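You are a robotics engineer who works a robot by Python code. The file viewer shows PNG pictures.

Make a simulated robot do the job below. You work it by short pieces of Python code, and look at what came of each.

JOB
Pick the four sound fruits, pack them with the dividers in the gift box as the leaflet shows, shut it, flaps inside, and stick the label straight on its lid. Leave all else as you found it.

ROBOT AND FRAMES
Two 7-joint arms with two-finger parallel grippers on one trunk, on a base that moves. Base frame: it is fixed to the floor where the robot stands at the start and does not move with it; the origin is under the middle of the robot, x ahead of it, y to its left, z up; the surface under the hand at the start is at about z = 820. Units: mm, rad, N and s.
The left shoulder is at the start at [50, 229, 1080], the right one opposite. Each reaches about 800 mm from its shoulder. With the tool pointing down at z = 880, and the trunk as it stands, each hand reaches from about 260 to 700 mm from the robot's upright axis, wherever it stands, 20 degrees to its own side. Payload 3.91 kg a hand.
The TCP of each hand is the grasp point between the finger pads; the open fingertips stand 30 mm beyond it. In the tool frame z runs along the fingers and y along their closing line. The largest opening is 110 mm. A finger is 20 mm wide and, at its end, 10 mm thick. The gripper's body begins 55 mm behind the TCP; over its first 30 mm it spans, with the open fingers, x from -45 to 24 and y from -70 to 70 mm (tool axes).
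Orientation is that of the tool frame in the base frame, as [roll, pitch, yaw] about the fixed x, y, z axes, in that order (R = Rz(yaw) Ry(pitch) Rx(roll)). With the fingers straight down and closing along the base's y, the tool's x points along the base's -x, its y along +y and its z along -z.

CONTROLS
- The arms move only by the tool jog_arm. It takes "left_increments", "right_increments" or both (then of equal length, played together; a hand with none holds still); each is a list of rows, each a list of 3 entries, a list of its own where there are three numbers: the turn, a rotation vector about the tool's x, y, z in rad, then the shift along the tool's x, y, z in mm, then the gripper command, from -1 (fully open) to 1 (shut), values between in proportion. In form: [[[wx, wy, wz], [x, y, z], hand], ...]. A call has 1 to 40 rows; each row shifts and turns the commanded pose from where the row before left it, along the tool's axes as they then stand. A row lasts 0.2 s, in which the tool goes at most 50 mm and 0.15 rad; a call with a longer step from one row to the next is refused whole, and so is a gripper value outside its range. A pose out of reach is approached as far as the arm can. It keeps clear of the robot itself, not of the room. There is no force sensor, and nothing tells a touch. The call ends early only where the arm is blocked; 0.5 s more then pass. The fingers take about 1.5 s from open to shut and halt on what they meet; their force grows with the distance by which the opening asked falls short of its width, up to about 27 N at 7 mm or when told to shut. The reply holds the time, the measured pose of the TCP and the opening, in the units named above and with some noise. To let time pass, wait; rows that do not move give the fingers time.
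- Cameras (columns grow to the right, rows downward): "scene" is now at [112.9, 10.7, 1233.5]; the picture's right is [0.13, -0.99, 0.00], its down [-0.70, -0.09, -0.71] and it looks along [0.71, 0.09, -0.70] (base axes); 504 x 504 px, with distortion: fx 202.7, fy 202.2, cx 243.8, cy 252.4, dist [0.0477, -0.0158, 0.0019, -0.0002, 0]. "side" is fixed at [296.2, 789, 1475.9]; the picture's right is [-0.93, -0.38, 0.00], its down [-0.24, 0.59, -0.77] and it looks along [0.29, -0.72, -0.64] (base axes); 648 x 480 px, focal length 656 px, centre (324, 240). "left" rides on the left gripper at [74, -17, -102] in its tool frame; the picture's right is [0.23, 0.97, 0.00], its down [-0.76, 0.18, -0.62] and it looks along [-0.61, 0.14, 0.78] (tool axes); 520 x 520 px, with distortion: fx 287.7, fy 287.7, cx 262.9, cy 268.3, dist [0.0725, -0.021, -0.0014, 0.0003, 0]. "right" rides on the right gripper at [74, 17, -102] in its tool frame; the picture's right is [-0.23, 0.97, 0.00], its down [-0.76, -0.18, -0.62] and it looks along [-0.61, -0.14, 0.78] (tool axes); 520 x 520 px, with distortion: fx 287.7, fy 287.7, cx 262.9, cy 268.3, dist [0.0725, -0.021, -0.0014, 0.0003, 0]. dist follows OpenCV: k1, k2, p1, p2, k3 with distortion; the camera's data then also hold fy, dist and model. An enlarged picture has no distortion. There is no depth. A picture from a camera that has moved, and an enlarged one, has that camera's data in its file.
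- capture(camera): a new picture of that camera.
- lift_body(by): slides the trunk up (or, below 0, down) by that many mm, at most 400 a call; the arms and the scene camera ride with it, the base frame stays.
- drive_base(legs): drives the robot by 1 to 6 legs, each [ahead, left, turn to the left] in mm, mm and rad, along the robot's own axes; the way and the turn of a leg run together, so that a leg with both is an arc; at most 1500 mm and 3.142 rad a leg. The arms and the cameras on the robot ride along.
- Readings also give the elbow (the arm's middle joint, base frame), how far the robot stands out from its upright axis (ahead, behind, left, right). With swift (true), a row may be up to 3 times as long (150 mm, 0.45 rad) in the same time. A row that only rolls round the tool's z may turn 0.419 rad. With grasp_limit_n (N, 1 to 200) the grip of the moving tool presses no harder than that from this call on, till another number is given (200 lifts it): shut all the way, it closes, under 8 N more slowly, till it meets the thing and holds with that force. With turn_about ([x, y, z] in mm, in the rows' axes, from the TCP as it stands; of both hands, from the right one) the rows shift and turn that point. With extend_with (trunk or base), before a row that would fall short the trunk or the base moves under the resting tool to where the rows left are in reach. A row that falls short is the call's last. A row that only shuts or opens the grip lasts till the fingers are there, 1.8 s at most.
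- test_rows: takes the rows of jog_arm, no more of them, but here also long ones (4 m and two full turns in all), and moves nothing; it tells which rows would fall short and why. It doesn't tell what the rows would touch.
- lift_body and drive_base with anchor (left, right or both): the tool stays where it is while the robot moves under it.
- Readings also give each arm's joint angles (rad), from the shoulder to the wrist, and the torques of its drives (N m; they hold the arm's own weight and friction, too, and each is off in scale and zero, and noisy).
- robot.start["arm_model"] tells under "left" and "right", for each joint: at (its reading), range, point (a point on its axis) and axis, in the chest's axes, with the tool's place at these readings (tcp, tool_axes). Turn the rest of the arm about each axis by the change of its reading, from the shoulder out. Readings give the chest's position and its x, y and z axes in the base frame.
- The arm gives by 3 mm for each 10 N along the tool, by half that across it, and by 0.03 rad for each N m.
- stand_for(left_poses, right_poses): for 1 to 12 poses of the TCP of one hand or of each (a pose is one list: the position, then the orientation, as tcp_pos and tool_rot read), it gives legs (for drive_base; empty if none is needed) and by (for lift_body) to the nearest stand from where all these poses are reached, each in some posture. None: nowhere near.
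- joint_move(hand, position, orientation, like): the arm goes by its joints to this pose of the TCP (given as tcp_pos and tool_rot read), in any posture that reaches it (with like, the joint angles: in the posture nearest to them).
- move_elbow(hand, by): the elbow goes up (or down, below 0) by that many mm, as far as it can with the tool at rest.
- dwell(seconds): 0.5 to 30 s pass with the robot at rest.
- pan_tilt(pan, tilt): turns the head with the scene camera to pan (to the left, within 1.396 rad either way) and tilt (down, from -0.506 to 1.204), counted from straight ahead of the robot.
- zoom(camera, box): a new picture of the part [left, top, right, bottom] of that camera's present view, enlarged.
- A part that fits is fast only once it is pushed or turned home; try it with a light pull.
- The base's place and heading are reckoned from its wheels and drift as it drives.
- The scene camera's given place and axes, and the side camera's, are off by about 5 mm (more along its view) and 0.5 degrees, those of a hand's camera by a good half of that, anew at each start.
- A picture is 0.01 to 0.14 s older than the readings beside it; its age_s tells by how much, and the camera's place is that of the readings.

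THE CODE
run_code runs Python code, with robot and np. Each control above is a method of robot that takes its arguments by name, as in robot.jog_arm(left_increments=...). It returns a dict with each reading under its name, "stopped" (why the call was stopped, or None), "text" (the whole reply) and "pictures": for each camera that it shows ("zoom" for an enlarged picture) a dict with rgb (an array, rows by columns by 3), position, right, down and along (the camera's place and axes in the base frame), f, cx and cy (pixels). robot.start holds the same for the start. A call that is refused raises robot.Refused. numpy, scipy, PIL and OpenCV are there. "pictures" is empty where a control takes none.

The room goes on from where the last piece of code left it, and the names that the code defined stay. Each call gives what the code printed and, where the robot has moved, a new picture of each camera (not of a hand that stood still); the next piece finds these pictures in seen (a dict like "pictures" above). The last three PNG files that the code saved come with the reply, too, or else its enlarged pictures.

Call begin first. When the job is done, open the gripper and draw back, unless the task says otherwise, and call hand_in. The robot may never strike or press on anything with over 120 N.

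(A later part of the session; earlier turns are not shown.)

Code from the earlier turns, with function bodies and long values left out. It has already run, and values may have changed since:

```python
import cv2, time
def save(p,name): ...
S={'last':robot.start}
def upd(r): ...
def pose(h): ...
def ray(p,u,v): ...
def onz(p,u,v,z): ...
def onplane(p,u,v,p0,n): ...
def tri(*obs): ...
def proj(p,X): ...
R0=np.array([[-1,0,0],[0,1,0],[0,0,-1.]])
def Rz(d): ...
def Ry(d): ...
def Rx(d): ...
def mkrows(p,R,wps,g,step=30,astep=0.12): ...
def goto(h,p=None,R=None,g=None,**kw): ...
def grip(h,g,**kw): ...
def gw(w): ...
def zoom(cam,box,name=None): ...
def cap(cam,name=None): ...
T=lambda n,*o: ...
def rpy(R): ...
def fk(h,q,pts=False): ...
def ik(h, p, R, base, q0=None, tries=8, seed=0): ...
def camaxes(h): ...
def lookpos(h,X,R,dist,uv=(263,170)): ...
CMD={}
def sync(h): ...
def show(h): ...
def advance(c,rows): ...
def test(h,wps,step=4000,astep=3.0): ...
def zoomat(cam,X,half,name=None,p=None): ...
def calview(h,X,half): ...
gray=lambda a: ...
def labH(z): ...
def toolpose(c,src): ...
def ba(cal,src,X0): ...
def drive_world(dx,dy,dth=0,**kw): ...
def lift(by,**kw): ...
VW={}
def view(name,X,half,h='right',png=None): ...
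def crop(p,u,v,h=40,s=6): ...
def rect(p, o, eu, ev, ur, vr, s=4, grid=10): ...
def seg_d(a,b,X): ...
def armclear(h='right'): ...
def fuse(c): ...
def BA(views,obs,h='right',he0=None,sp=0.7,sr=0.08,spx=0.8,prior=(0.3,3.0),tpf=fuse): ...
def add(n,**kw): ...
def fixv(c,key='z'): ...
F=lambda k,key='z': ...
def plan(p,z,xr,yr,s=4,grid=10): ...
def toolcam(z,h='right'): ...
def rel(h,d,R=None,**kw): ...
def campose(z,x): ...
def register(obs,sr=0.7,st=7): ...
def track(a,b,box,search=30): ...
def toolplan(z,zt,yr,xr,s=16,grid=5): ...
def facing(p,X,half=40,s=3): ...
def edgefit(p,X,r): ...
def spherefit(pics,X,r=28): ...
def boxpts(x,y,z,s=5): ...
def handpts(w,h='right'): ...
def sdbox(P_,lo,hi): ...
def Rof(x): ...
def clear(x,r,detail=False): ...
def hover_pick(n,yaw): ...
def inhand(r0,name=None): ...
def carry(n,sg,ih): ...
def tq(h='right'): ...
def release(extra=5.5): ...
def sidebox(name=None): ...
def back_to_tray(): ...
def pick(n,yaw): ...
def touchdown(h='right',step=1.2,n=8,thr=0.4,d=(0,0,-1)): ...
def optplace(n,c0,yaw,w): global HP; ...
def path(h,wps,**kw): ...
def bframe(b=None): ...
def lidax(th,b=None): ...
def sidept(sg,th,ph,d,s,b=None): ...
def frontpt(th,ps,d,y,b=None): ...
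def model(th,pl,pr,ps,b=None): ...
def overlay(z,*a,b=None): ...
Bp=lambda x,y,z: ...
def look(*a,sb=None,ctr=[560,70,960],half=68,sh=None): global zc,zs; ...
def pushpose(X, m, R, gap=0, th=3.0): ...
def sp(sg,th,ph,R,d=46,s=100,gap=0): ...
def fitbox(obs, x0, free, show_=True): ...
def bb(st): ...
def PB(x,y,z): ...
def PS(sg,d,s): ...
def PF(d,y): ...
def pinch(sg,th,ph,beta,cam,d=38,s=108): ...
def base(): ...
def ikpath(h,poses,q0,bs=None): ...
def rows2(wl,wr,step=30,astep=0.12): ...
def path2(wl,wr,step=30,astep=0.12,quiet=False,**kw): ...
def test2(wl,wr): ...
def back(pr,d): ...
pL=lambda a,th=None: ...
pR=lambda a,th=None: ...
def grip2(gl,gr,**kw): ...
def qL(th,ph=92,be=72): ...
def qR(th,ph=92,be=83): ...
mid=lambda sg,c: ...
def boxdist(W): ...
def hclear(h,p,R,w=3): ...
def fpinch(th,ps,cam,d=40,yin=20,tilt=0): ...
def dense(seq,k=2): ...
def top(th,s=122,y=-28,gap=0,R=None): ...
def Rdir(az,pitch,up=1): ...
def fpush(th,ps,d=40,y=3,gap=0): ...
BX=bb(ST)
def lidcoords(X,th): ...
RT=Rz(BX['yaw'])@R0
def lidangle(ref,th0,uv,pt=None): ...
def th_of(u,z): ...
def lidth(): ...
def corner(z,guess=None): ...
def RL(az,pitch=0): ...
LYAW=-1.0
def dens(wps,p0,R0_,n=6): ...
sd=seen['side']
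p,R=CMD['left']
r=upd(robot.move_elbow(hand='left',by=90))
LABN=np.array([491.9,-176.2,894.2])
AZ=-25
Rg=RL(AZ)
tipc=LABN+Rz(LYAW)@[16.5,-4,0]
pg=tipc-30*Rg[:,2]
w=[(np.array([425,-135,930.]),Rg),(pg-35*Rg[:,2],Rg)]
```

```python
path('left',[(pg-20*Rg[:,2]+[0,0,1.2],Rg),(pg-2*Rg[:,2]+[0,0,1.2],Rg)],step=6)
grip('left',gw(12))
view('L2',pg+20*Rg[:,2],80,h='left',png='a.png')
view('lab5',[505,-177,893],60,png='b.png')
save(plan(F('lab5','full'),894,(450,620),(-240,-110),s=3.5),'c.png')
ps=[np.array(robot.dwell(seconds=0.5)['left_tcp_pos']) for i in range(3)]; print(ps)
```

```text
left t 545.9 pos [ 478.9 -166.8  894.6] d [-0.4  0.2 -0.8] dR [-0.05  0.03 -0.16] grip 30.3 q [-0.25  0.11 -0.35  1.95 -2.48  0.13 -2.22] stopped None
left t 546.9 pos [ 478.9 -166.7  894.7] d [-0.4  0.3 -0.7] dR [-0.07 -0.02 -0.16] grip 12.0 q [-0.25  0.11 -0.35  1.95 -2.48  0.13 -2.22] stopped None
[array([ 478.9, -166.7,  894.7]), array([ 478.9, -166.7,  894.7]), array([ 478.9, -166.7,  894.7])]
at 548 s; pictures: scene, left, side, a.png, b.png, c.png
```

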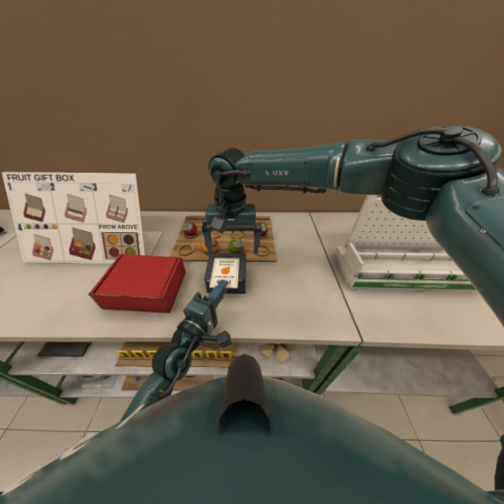

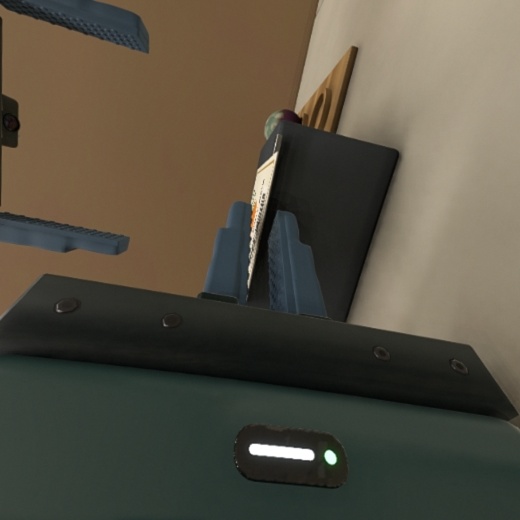

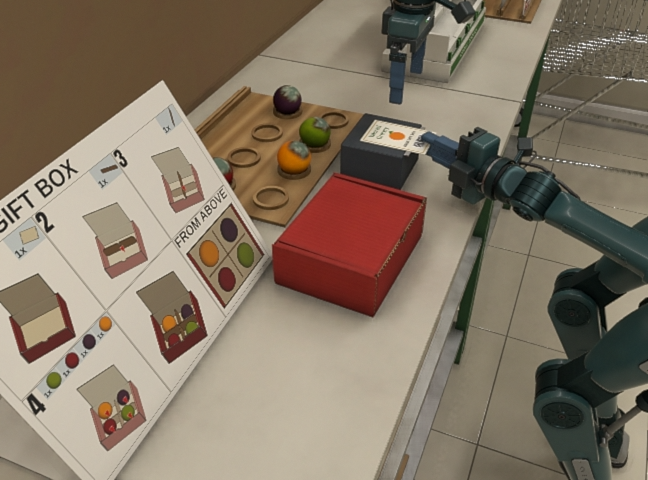

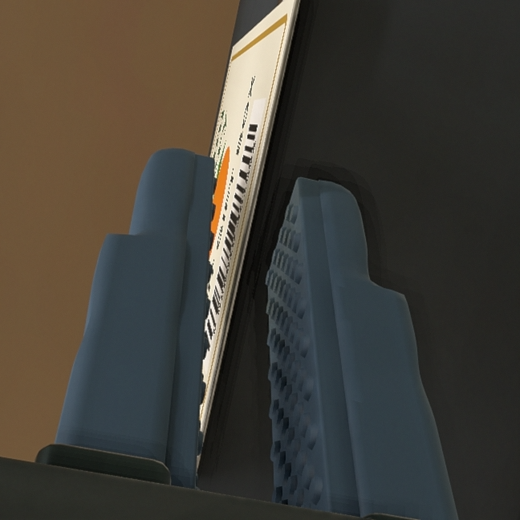

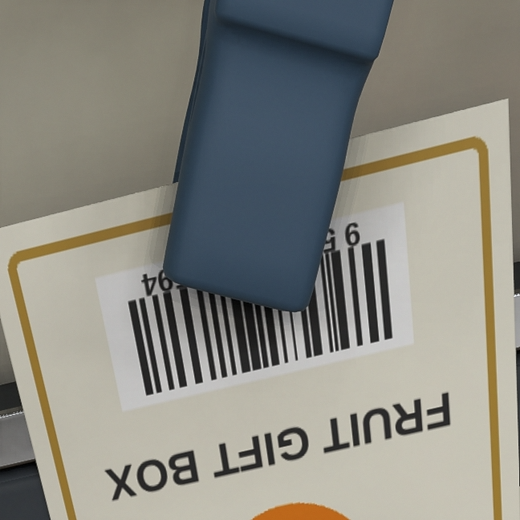

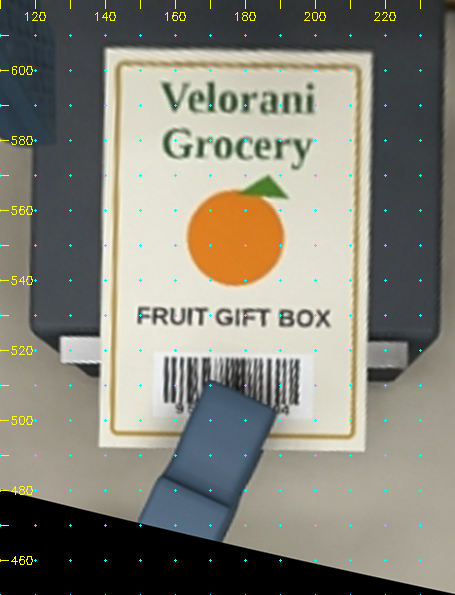

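```python
z=VW['L2']['z']; im=z['rgb'].astype(int)
p,R=pose('left')
def on_(u,v,o,n):
    a,d=ray(z,u,v); return a+d*((o-a)@n)/(d@n)
n=Rz(LYAW)@[1,0,0.]
for v in (40,100,160,220,280,340):
    row=im[v].sum(1); u=np.where(row[150:330]>500)[0].max()+150+0.5
    X=on_(u,v,LABN,n); print(v,u,X.round(1),(R.T@(X-p)).round(1))
for u,v in ((213,160),(209,260),(203,360),(298,182),(305,280),(315,420)):
    X=on_(u,v,p+R[:,0]*9,R[:,0]); print('pad',(R.T@(X-p)).round(1))
save(cv2.resize(z['rgb'][130:330,170:370],None,fx=4,fy=4,interpolation=cv2.INTER_CUBIC),'a.png')
```

```text
40 286.5 [ 491.4 -207.4  898. ] [31.5 -3.2 28.6]
100 273.5 [ 491.5 -199.1  898.1] [24.  -3.3 25.2]
160 260.5 [ 491.6 -190.7  898.1] [16.3 -3.4 21.7]
220 231.5 [ 491.8 -181.5  900.5] [ 7.9 -5.7 18. ]
280 222.5 [ 492.  -172.6  900. ] [-0.2 -5.3 14.4]
340 219.5 [ 492.1 -163.7  898.6] [-8.4 -3.9 10.7]
pad [ 9.  -9.2 33.5]
pad [ 9.  -8.8  4.4]
pad [  9.   -8.8 -17.1]
pad [ 9.   4.5 32.1]
pad [9.  4.4 4.1]
pad [  9.    4.2 -24.1]
at 548 s; pictures: a.png
```

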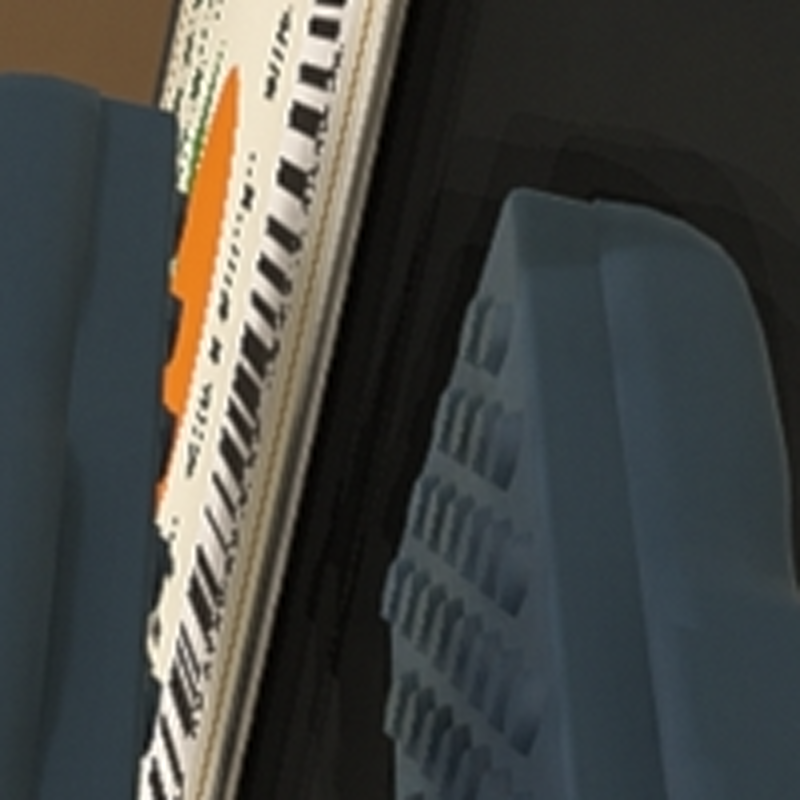

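```python
rel('left',2*Rg[:,2]+[0,0,1.3],step=2)
t0=tq('left')
grip('left',gw(4))
grip('left',1,grasp_limit_n=20)
print((tq('left')-t0).round(2))
view('L3',pg+20*Rg[:,2],80,h='left',png='a.png')
view('lab6',[545,-177,893],105)
save(plan(F('lab6','full'),894,(450,640),(-240,-110),s=3.5),'c.png')
zoomat('side',[520,-170,885],50,'b.png')
```

```text
left t 549.1 pos [ 479.9 -167.7  894. ] d [-1.2  0.1 -2.7] dR [-0.05  0.03 -0.16] grip 12.0 q [-0.24  0.1  -0.35  1.95 -2.48  0.14 -2.22] stopped None
left t 549.7 pos [ 479.9 -167.7  894. ] d [-1.2  0.1 -2.7] dR [ 0.06 -0.01 -0.16] grip 7.1 q [-0.24  0.1  -0.35  1.95 -2.48  0.14 -2.22] stopped None
left t 554.9 pos [ 479.9 -167.7  894. ] d [-1.2  0.1 -2.7] dR [ 0.06 -0.01 -0.16] grip 0.1 q [-0.24  0.1  -0.35  1.95 -2.48  0.14 -2.22] stopped None
[-0.37  0.61 -0.17  0.43  0.13 -0.09  0.05]
at 555 s; pictures: scene, left, side, a.png, c.png, b.png
```

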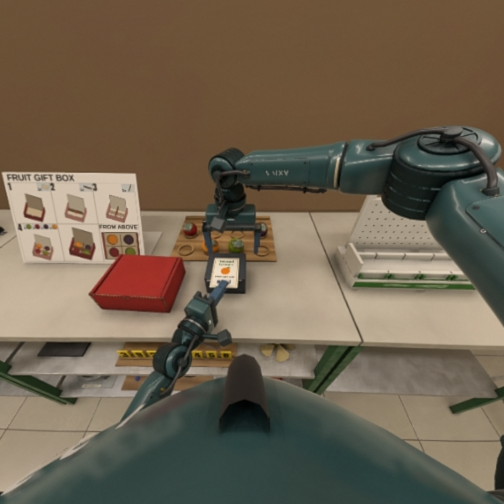

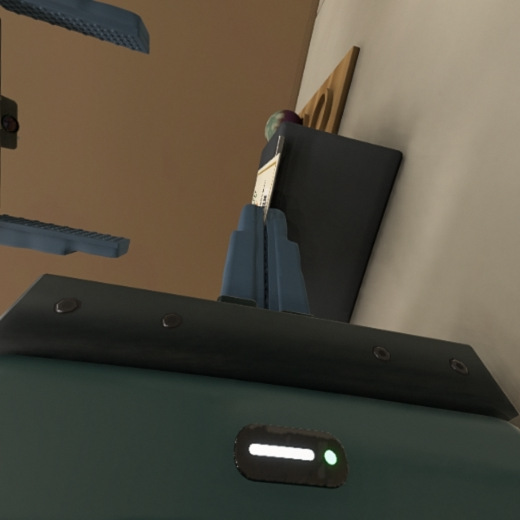

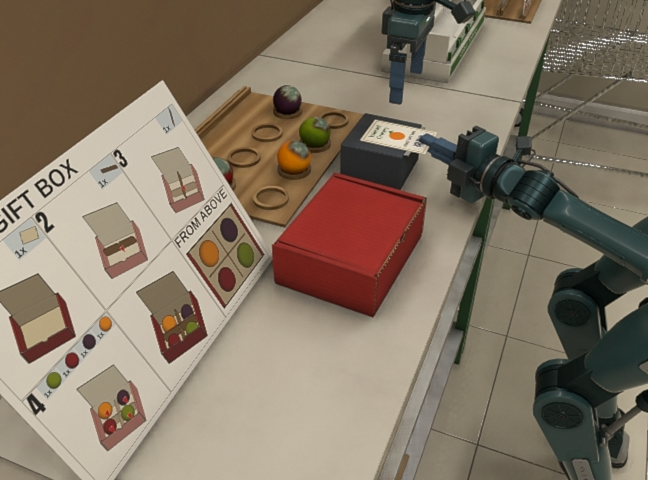

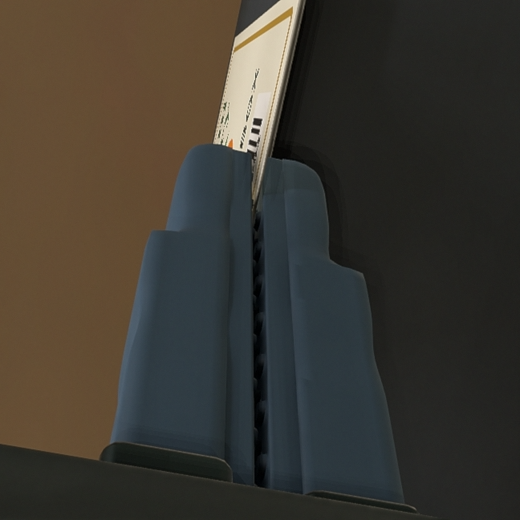

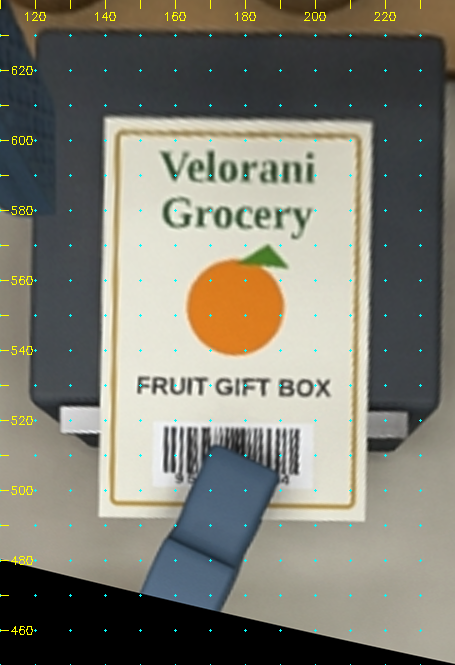

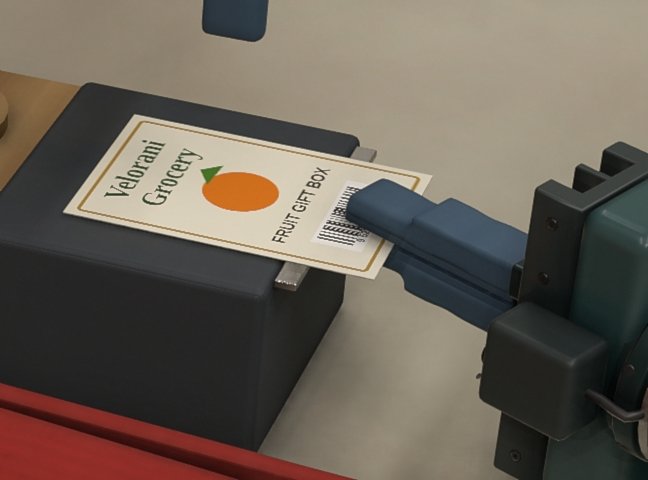

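```python
PG=(CMD['left'][0].copy(),CMD['left'][1].copy())
t0=tq('left')
rel('left',[-1,0,5],step=1.5)
print((tq('left')-t0).round(2))
view('L4',pg+40*Rg[:,2],100,h='left',png='a.png')
zoomat('side',[540,-170,885],50,'b.png')
view('lab7',[545,-177,893],105)
save(plan(F('lab7','full'),900,(450,640),(-240,-110),s=3.5),'c.png')
```

```text
left t 555.9 pos [ 480.7 -168.5  900.2] d [ 0.6 -0.7 -1.5] dR [-0.05  0.03 -0.16] grip 0.1 q [-0.25  0.09 -0.34  1.96 -2.49  0.16 -2.22] stopped None
[ 0.03 -0.69  0.08  0.05 -0.1   0.15 -0.04]
at 556 s; pictures: scene, left, side, a.png, b.png, c.png
```

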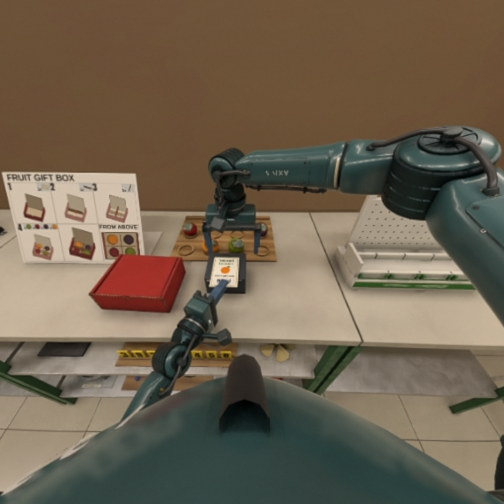

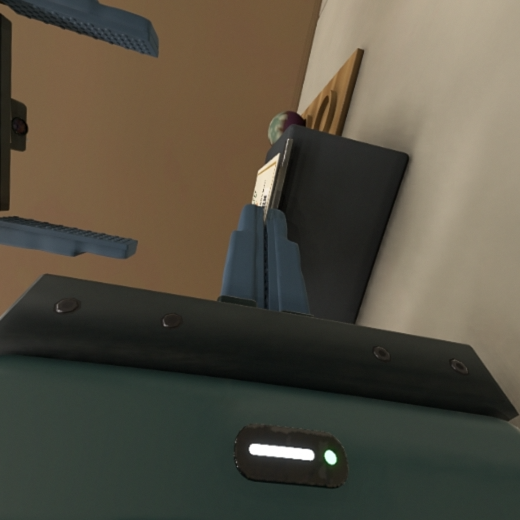

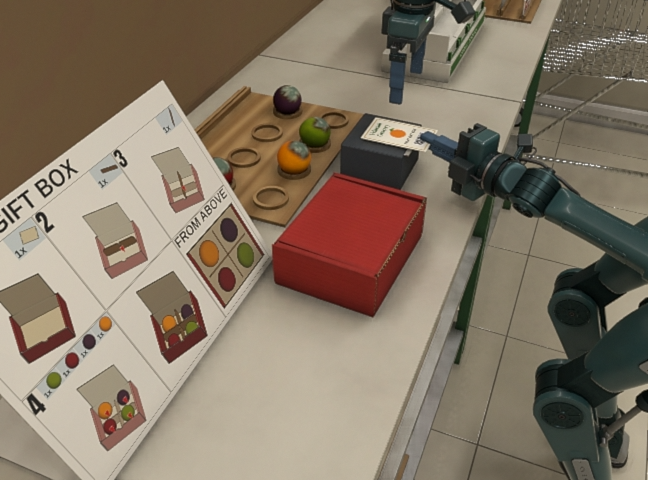

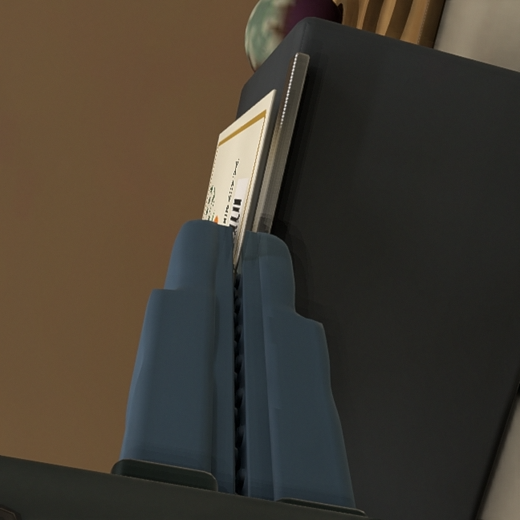

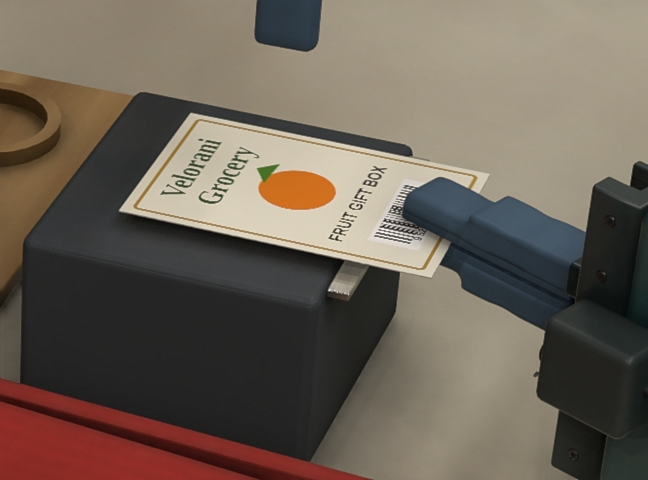

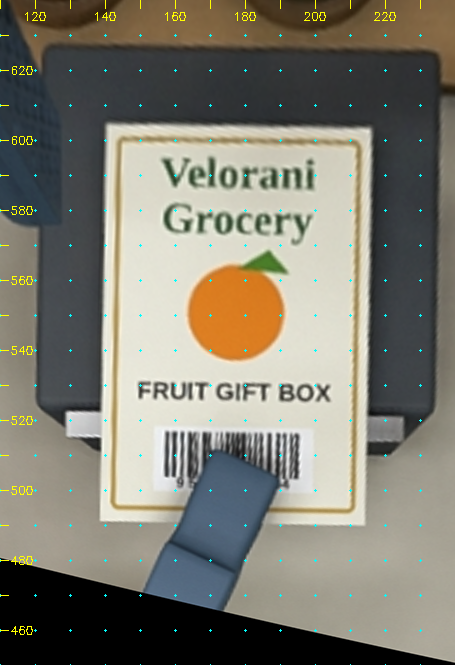

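```python
rel('right',[0,0,40],step=20)
rel('left',[0,0,12],step=3)
rel('left',[0,0,28],step=7)
view('L5',CMD['left'][0]+60*Rg[:,2],110,h='left',png='a.png')
zoomat('side',[540,-170,925],50,'b.png')
view('lab8',[548,-177,940],105)
save(plan(F('lab8','full'),940,(450,640),(-240,-110),s=3.5),'c.png')
```

```text
right t 556.8 pos [ 551.1 -205.4 1045.9] d [ 0.8 -2.9  0.5] dR [0.06 0.11 0.24] grip 110.1 q [ 1.83  0.04 -1.83  1.15 -1.24  1.46 -2.08] stopped None
left t 557.9 pos [ 479.9 -168.7  912.6] d [-0.2 -0.9 -1.1] dR [ 0.06 -0.01 -0.16] grip 0.1 q [-0.26  0.06 -0.32  2.   -2.51  0.21 -2.22] stopped None
left t 559.2 pos [ 480.2 -168.4  940. ] d [ 0.1 -0.6 -1.7] dR [ 0.06 -0.01 -0.16] grip 0.1 q [-0.25  0.03 -0.3   2.08 -2.64  0.3  -2.1 ] stopped None
at 559 s; pictures: scene, right, left, side, a.png, b.png, c.png
```

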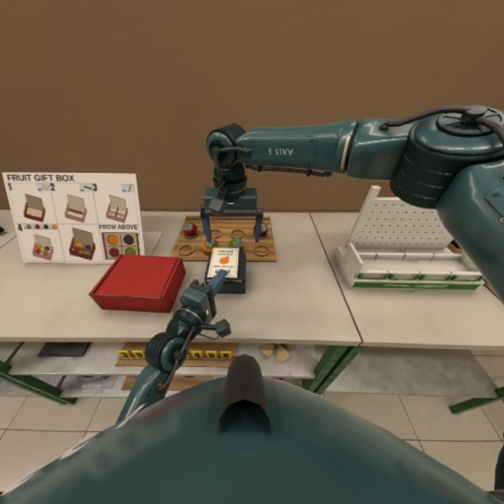

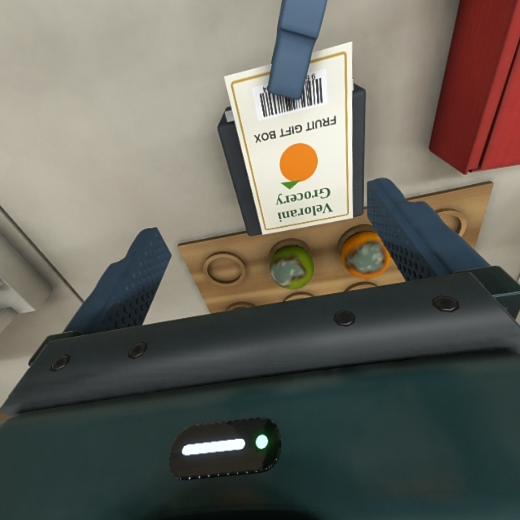

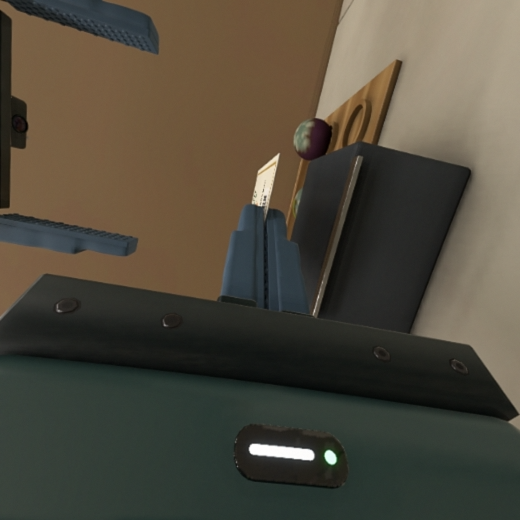

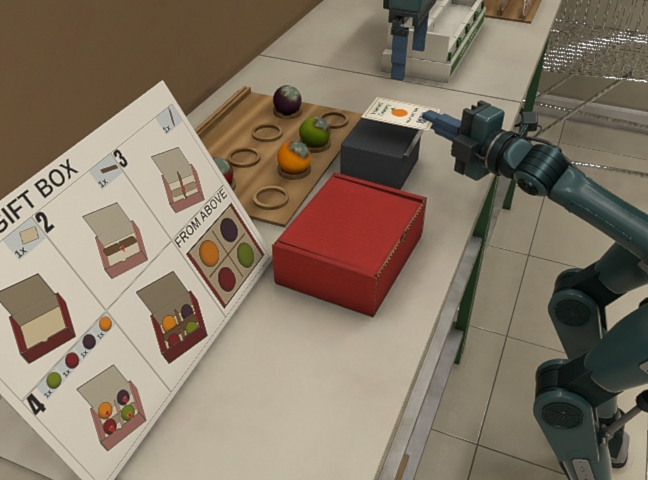

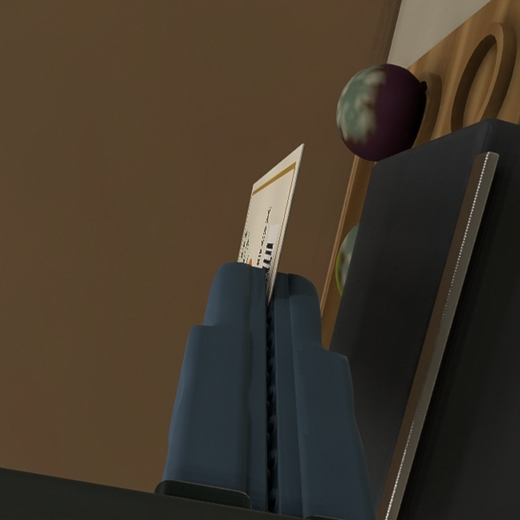

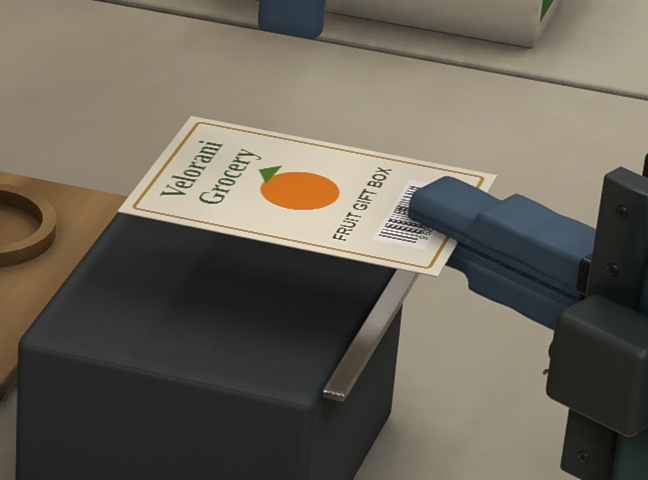

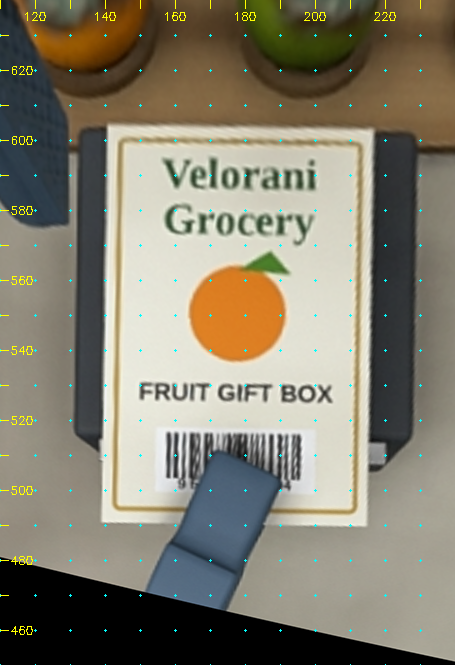

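```python
rel('right',[0,0,15],step=15)
rel('left',[0,0,25],step=8)
drive_world(0,245)
view('lab9',[545,70,930],150)
save(plan(F('lab9','full'),893,(450,640),(-50,190),s=3),'a.png')
save(plan(F('lab9','full'),965,(450,640),(-50,190),s=3),'b.png')
print(pose('left'),pose('right'))
```

```text
right t 559.7 pos [ 549.9 -204.4 1062.3] d [-0.4 -1.9  1.9] dR [-0.07  0.    0.13] grip 110.1 q [ 1.85  0.04 -1.81  1.14 -1.22  1.49 -2.08] stopped None
left t 560.9 pos [ 480.4 -167.7  965.5] d [ 0.3  0.1 -1.2] dR [-0.05  0.03 -0.16] grip 0.1 q [-0.23  0.04 -0.32  2.15 -2.79  0.38 -1.94] stopped None
base [37.7, 4.3, 0.005] chest [36.0, 6.0, 1187.0] None
(array([479.7,  77.4, 964.3]), array([[-0.425,  0.   ,  0.905],
       [-0.905,  0.001, -0.425],
       [-0.001, -1.   , -0.   ]])) (array([ 549.3,   41.1, 1062.2]), array([[-1.   , -0.003,  0.001],
       [-0.003,  1.   , -0.001],
       [-0.001, -0.001, -1.   ]]))
at 564 s; pictures: scene, right, left, side, a.png, b.png
```

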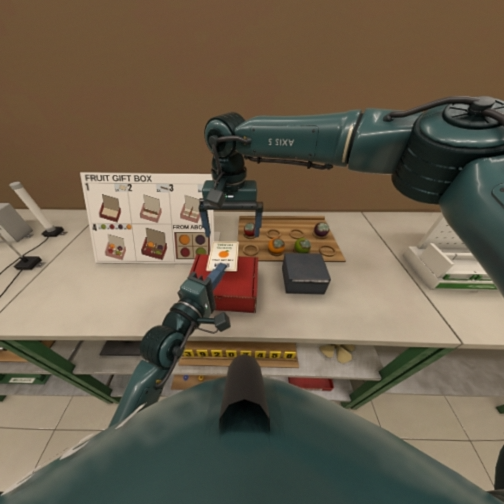

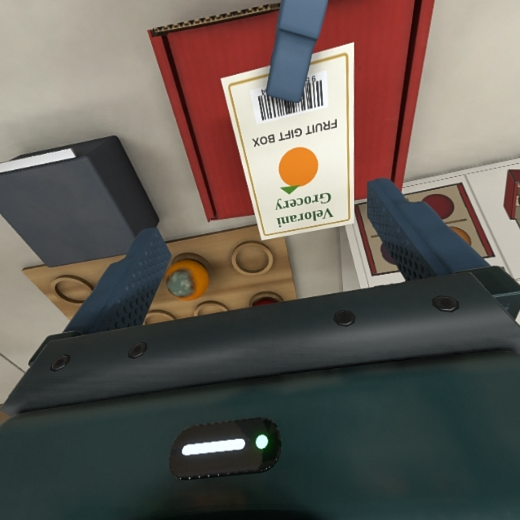

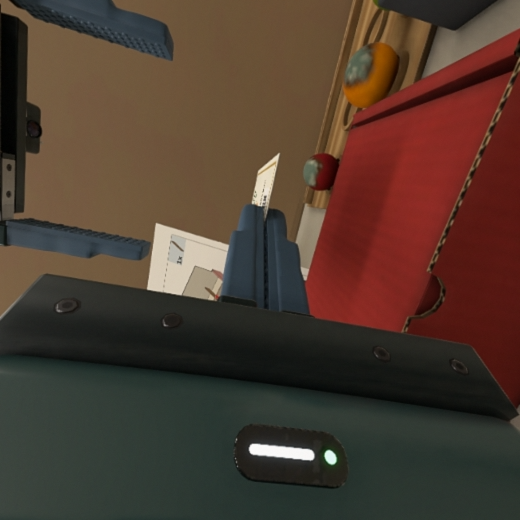

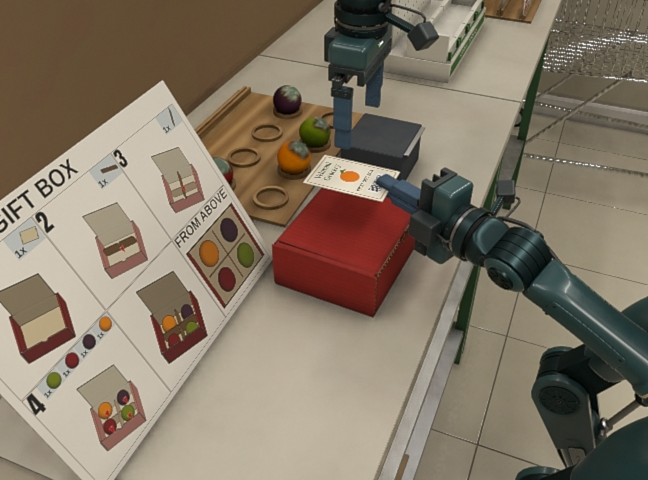

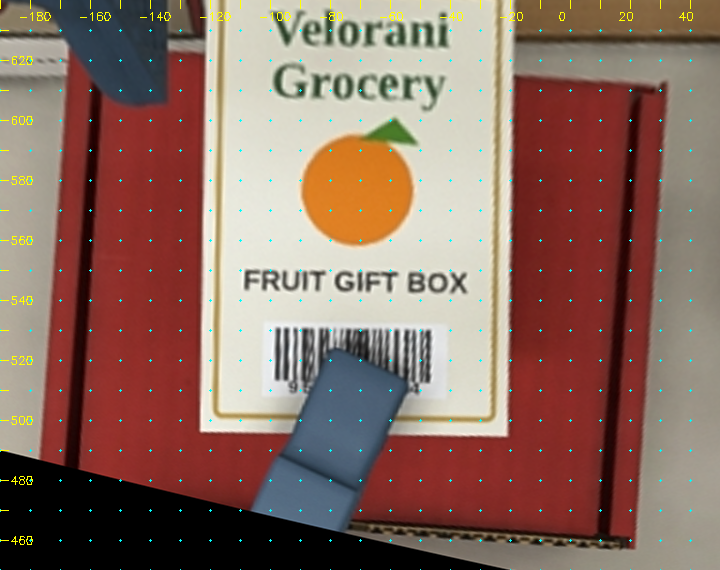

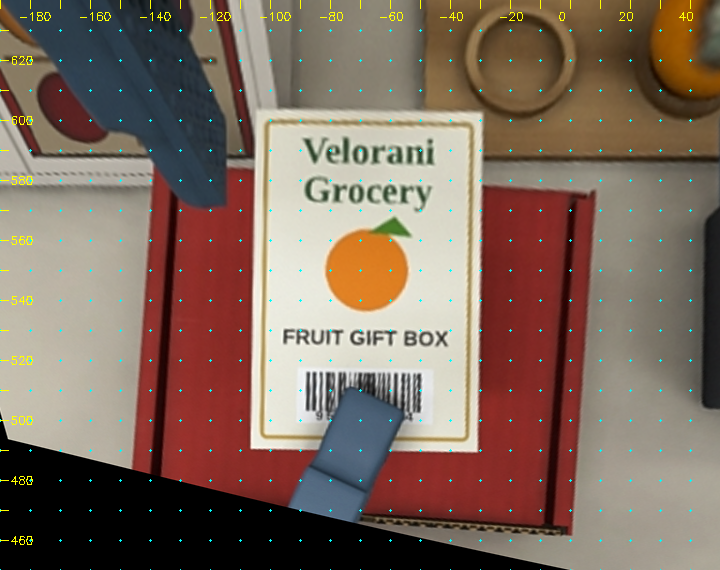

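```python
p,R=CMD['left']
oL=np.array([490.0,68.5,p[2]]); RLb=Rz(-0.8)@Ry(0.9)
farT=R.T@(oL+RLb@[114.3,0,0]-p); RrelL=RLb.T@R
LIDC=np.array([542.6,72.2]); BYAW=-3.95
def labpose(al,zf,dx=0,dy=0,dyaw=0):
    Rl=Rz(BYAW+dyaw)@Ry(al); Rt=Rl@RrelL
    far=np.r_[LIDC,zf]+Rz(BYAW)@[57.15+dx,dy,0]
    return far-Rt@farT,Rt
BX['x']=617.0; BX['y']=67.2
for al in (8,9): 
    q=labpose(al,894.5); print(q[0].round(1),hclear('left',*q,w=0),hclear('left',*q,w=8))
w=[labpose(9,935),labpose(9,905)]
print(test('left',w+[labpose(9,893)],step=8,astep=.04)['text'][:300])
path('left',w,step=8,astep=.04)
path('right',[(np.array([560,50,1015.]),RT)],step=15)
view('lab10',[545,70,900],170)
save(plan(F('lab10','full'),893,(450,640),(-50,190),s=3),'a.png')
view('L6',np.r_[LIDC,900],110,h='left',png='b.png')
zoomat('side',[545,70,895],60,'c.png')
```

```text
[477.   85.5 911.7] {'box': np.float64(5.2), 'table': np.float64(34.2), 'disp': np.float64(178.6)} {'box': np.float64(1.2), 'table': np.float64(34.2), 'disp': np.float64(178.6)}
[477.3  85.5 913.8] {'box': np.float64(7.5), 'table': np.float64(37.2), 'disp': np.float64(178.7)} {'box': np.float64(3.5), 'table': np.float64(37.2), 'disp': np.float64(178.6)}
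every row is in reach
every row is in reach
left t 565.8 pos [479.2  85.5 926.2] d [1.9 0.  1.9] dR [-0.09 -0.07  0.08] grip 0.1 q [-0.24  0.05 -0.26  2.11 -2.61  0.49 -2.04] stopped None
right t 567.1 pos [ 562.3   49.9 1015.1] d [ 2.3 -0.1  0.1] dR [-0.02  0.06  0.13] grip 110.1 q [ 1.77 -0.01 -1.85  1.06 -1.26  1.43 -2.04] stopped None
at 567 s; pictures: scene, right, left, side, a.png, b.png, c.png
```

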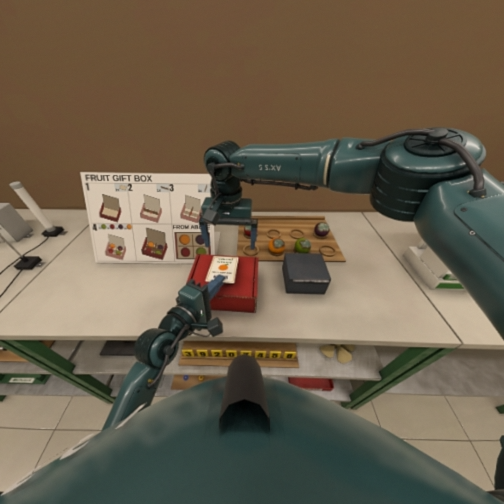

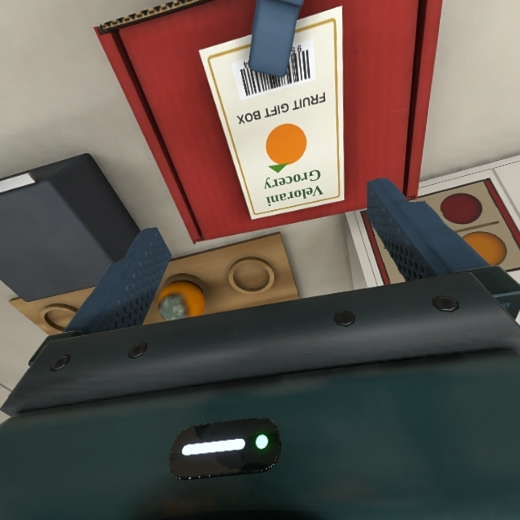

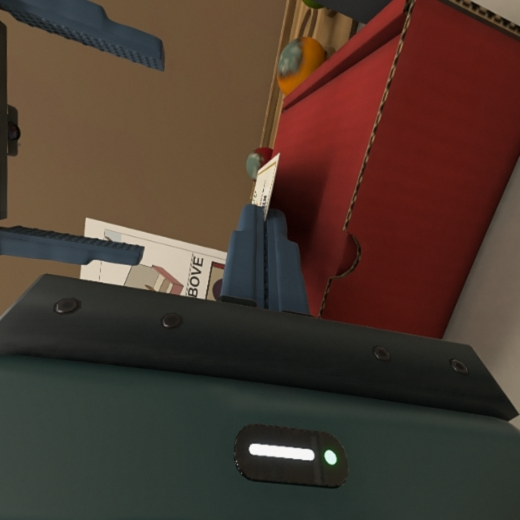

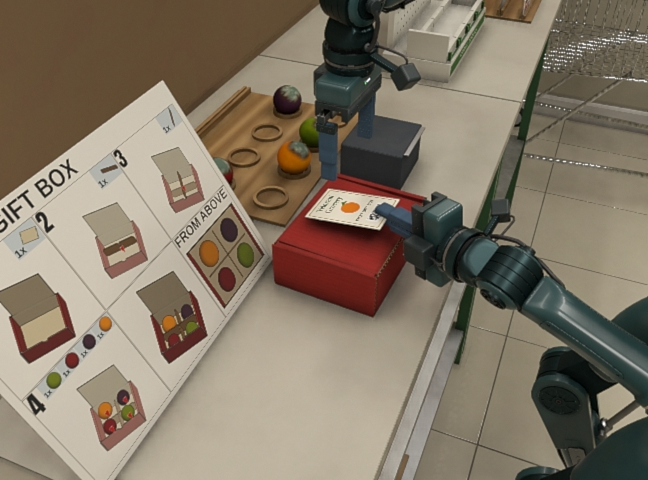

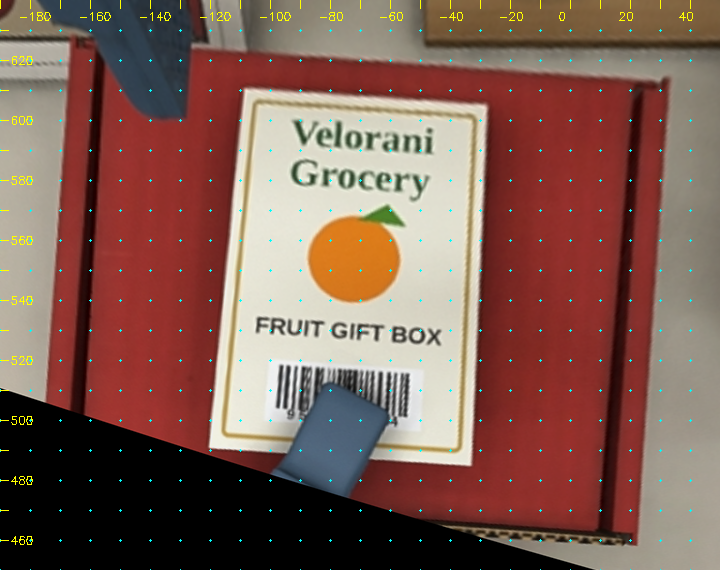

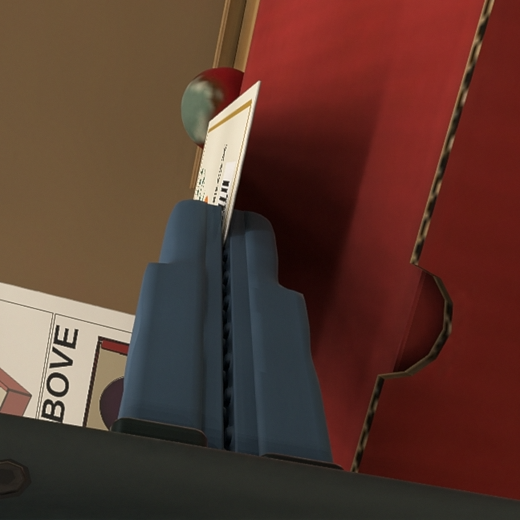

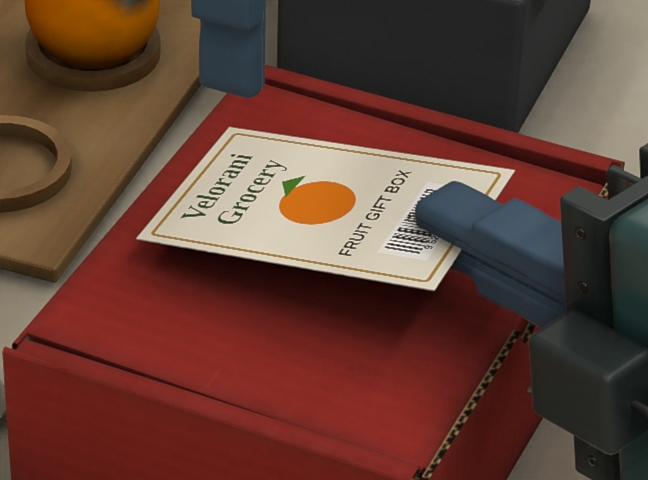

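```python
LB=[225,135,315,225]
def lz(): return zoom('left',LB)['rgb']
ims=[lz()]
for zf in (897,894,892):
    path('left',[labpose(9,zf,dyaw=-0.1)],step=2.5); ims.append(lz())
save(np.hstack([i[40:440,120:380] for i in ims]),'a.png')
view('lab11',[545,70,900],170)
save(plan(F('lab11','full'),894.5,(450,640),(-50,190),s=3),'b.png')
zoomat('side',[545,70,895],60,'c.png')
```

```text
left t 568.3 pos [478.9  86.1 916.5] d [1.6 0.4 0.2] dR [0.09 0.02 0.17] grip 0.1 q [-0.24  0.06 -0.26  2.09 -2.59  0.46 -2.05] stopped None
left t 569.2 pos [478.   85.  914.5] d [ 0.7 -0.7  1.2] dR [-0.07 -0.02  0.24] grip 0.1 q [-0.24  0.07 -0.26  2.08 -2.59  0.44 -2.05] stopped None
left t 570.2 pos [478.2  85.  911.8] d [ 0.9 -0.7  0.5] dR [-0.15 -0.18  0.36] grip 0.1 q [-0.25  0.07 -0.27  2.07 -2.59  0.43 -2.05] stopped None
at 570 s; pictures: scene, left, side, a.png, b.png, c.png
```

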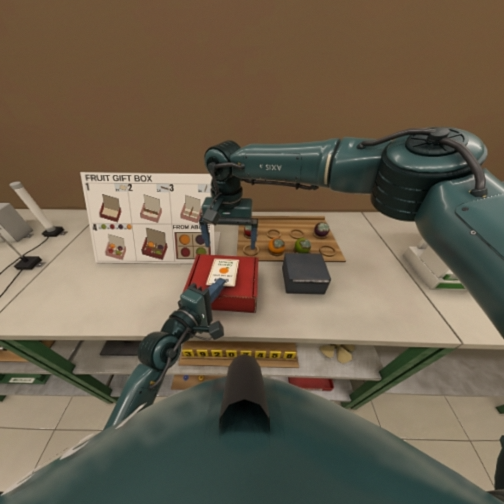

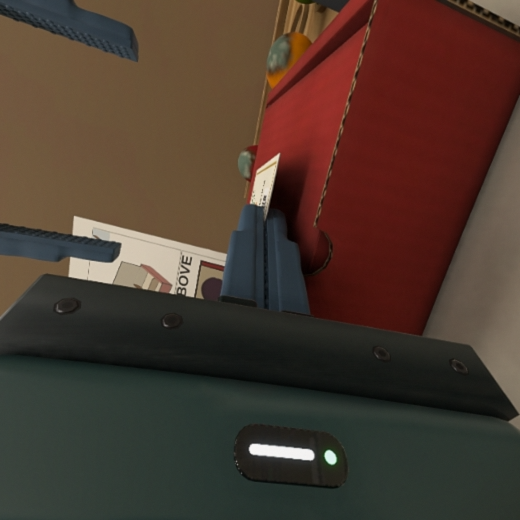

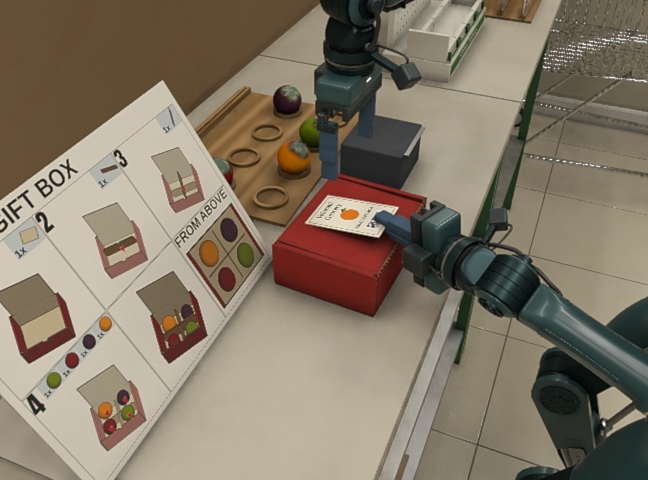

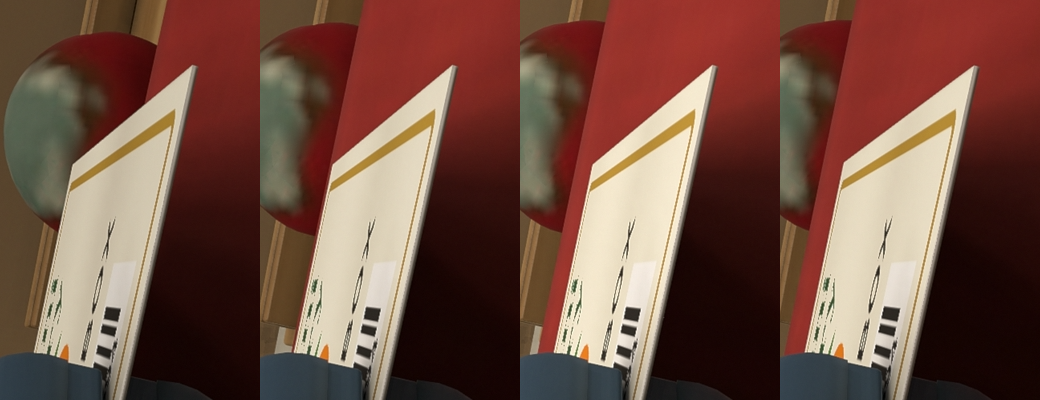

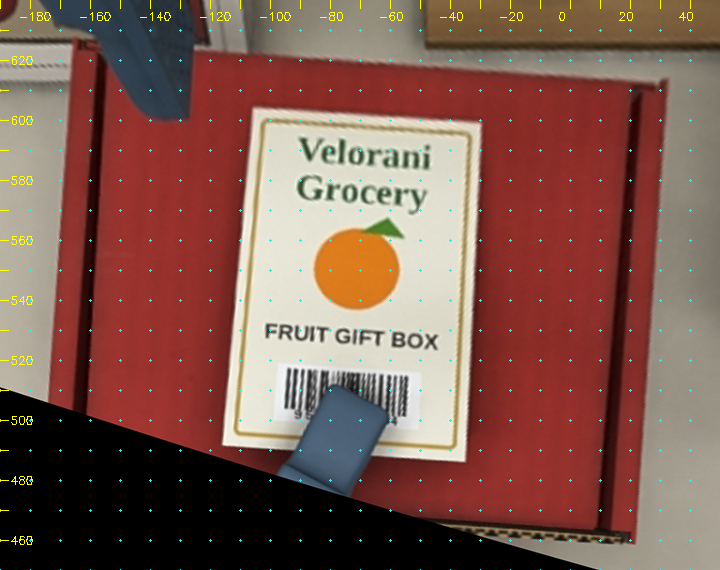

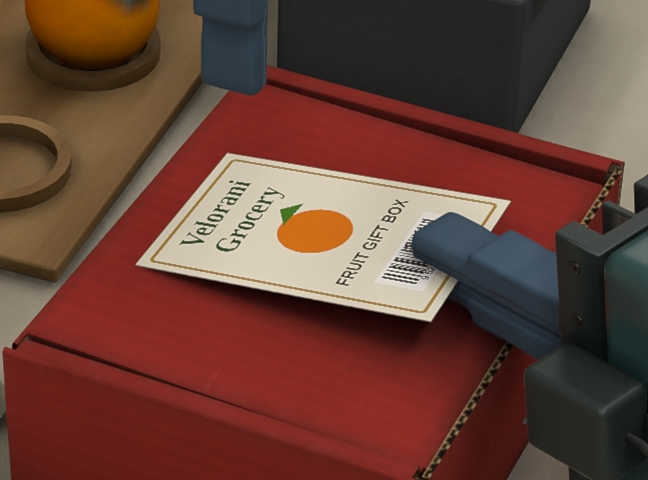

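```python
grip('right',1)
FAR=np.array([602.0,68.0]); ex=(Rz(-4.1)@[1,0,0.])[:2]; ey=(Rz(-4.1)@[0,1,0.])[:2]
def lp(s,t,z): return (np.r_[FAR-s*ex+t*ey,z],RT)
w=[lp(10,0,985),lp(10,0,934)]
print(test('right',w+[lp(10,0,920)],step=12)['text'][:200])
path('right',w,step=12)
def press(h='right',n=10,step=1.2,thr=1.5):
    t0=tq(h)
    for i in range(n):
        r=rel(h,[0,0,-step],quiet=True); dt=tq(h)-t0
        print(CMD[h][0].round(1),r[h+'_tcp_pos'],dt[:5].round(2))
        if -(dt[0]+dt[2])/2>thr: return True
    return False
path('right',[lp(10,0,930.5)],step=2)
press(n=8,thr=1.3)
zoomat('side',[545,70,895],60,'c.png')
zoom('left',[200,110,340,250],'a.png')
```

```text
right t 575.0 pos [ 560.1   51.3 1015.9] d [0.1 1.3 0.9] dR [-0.02  0.    0.13] grip 0.2 q [ 1.77 -0.01 -1.85  1.07 -1.26  1.43 -2.04] stopped None
every row is in reach
every row is in reach
right t 577.2 pos [593.6  69.1 934.4] d [1.6 0.4 0.4] dR [-0.02  0.    0.13] grip 0.2 q [ 1.57 -0.18 -1.9   0.7  -1.32  1.36 -2.2 ] stopped None
right t 577.9 pos [594.4  68.3 930.3] d [ 2.4 -0.4 -0.2] dR [-0.02  0.    0.13] grip 0.2 q [ 1.56 -0.18 -1.9   0.7  -1.32  1.36 -2.2 ] stopped None
[592.   68.7 929.3] [593.8, 67.9, 928.3] [-0.04 -0.17  0.09 -0.12 -0.01]
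[592.   68.7 928.1] [594.0, 67.6, 927.5] [0.14 0.01 0.01 0.03 0.01]
[592.   68.7 926.9] [594.0, 67.6, 927.5] [-1.29 -0.04 -0.05 -0.06 -0.07]
[592.   68.7 925.7] [593.9, 67.6, 927.3] [-3.27 -0.15 -0.79  0.22 -0.09]
at 580 s; pictures: scene, right, side, c.png, a.png
```

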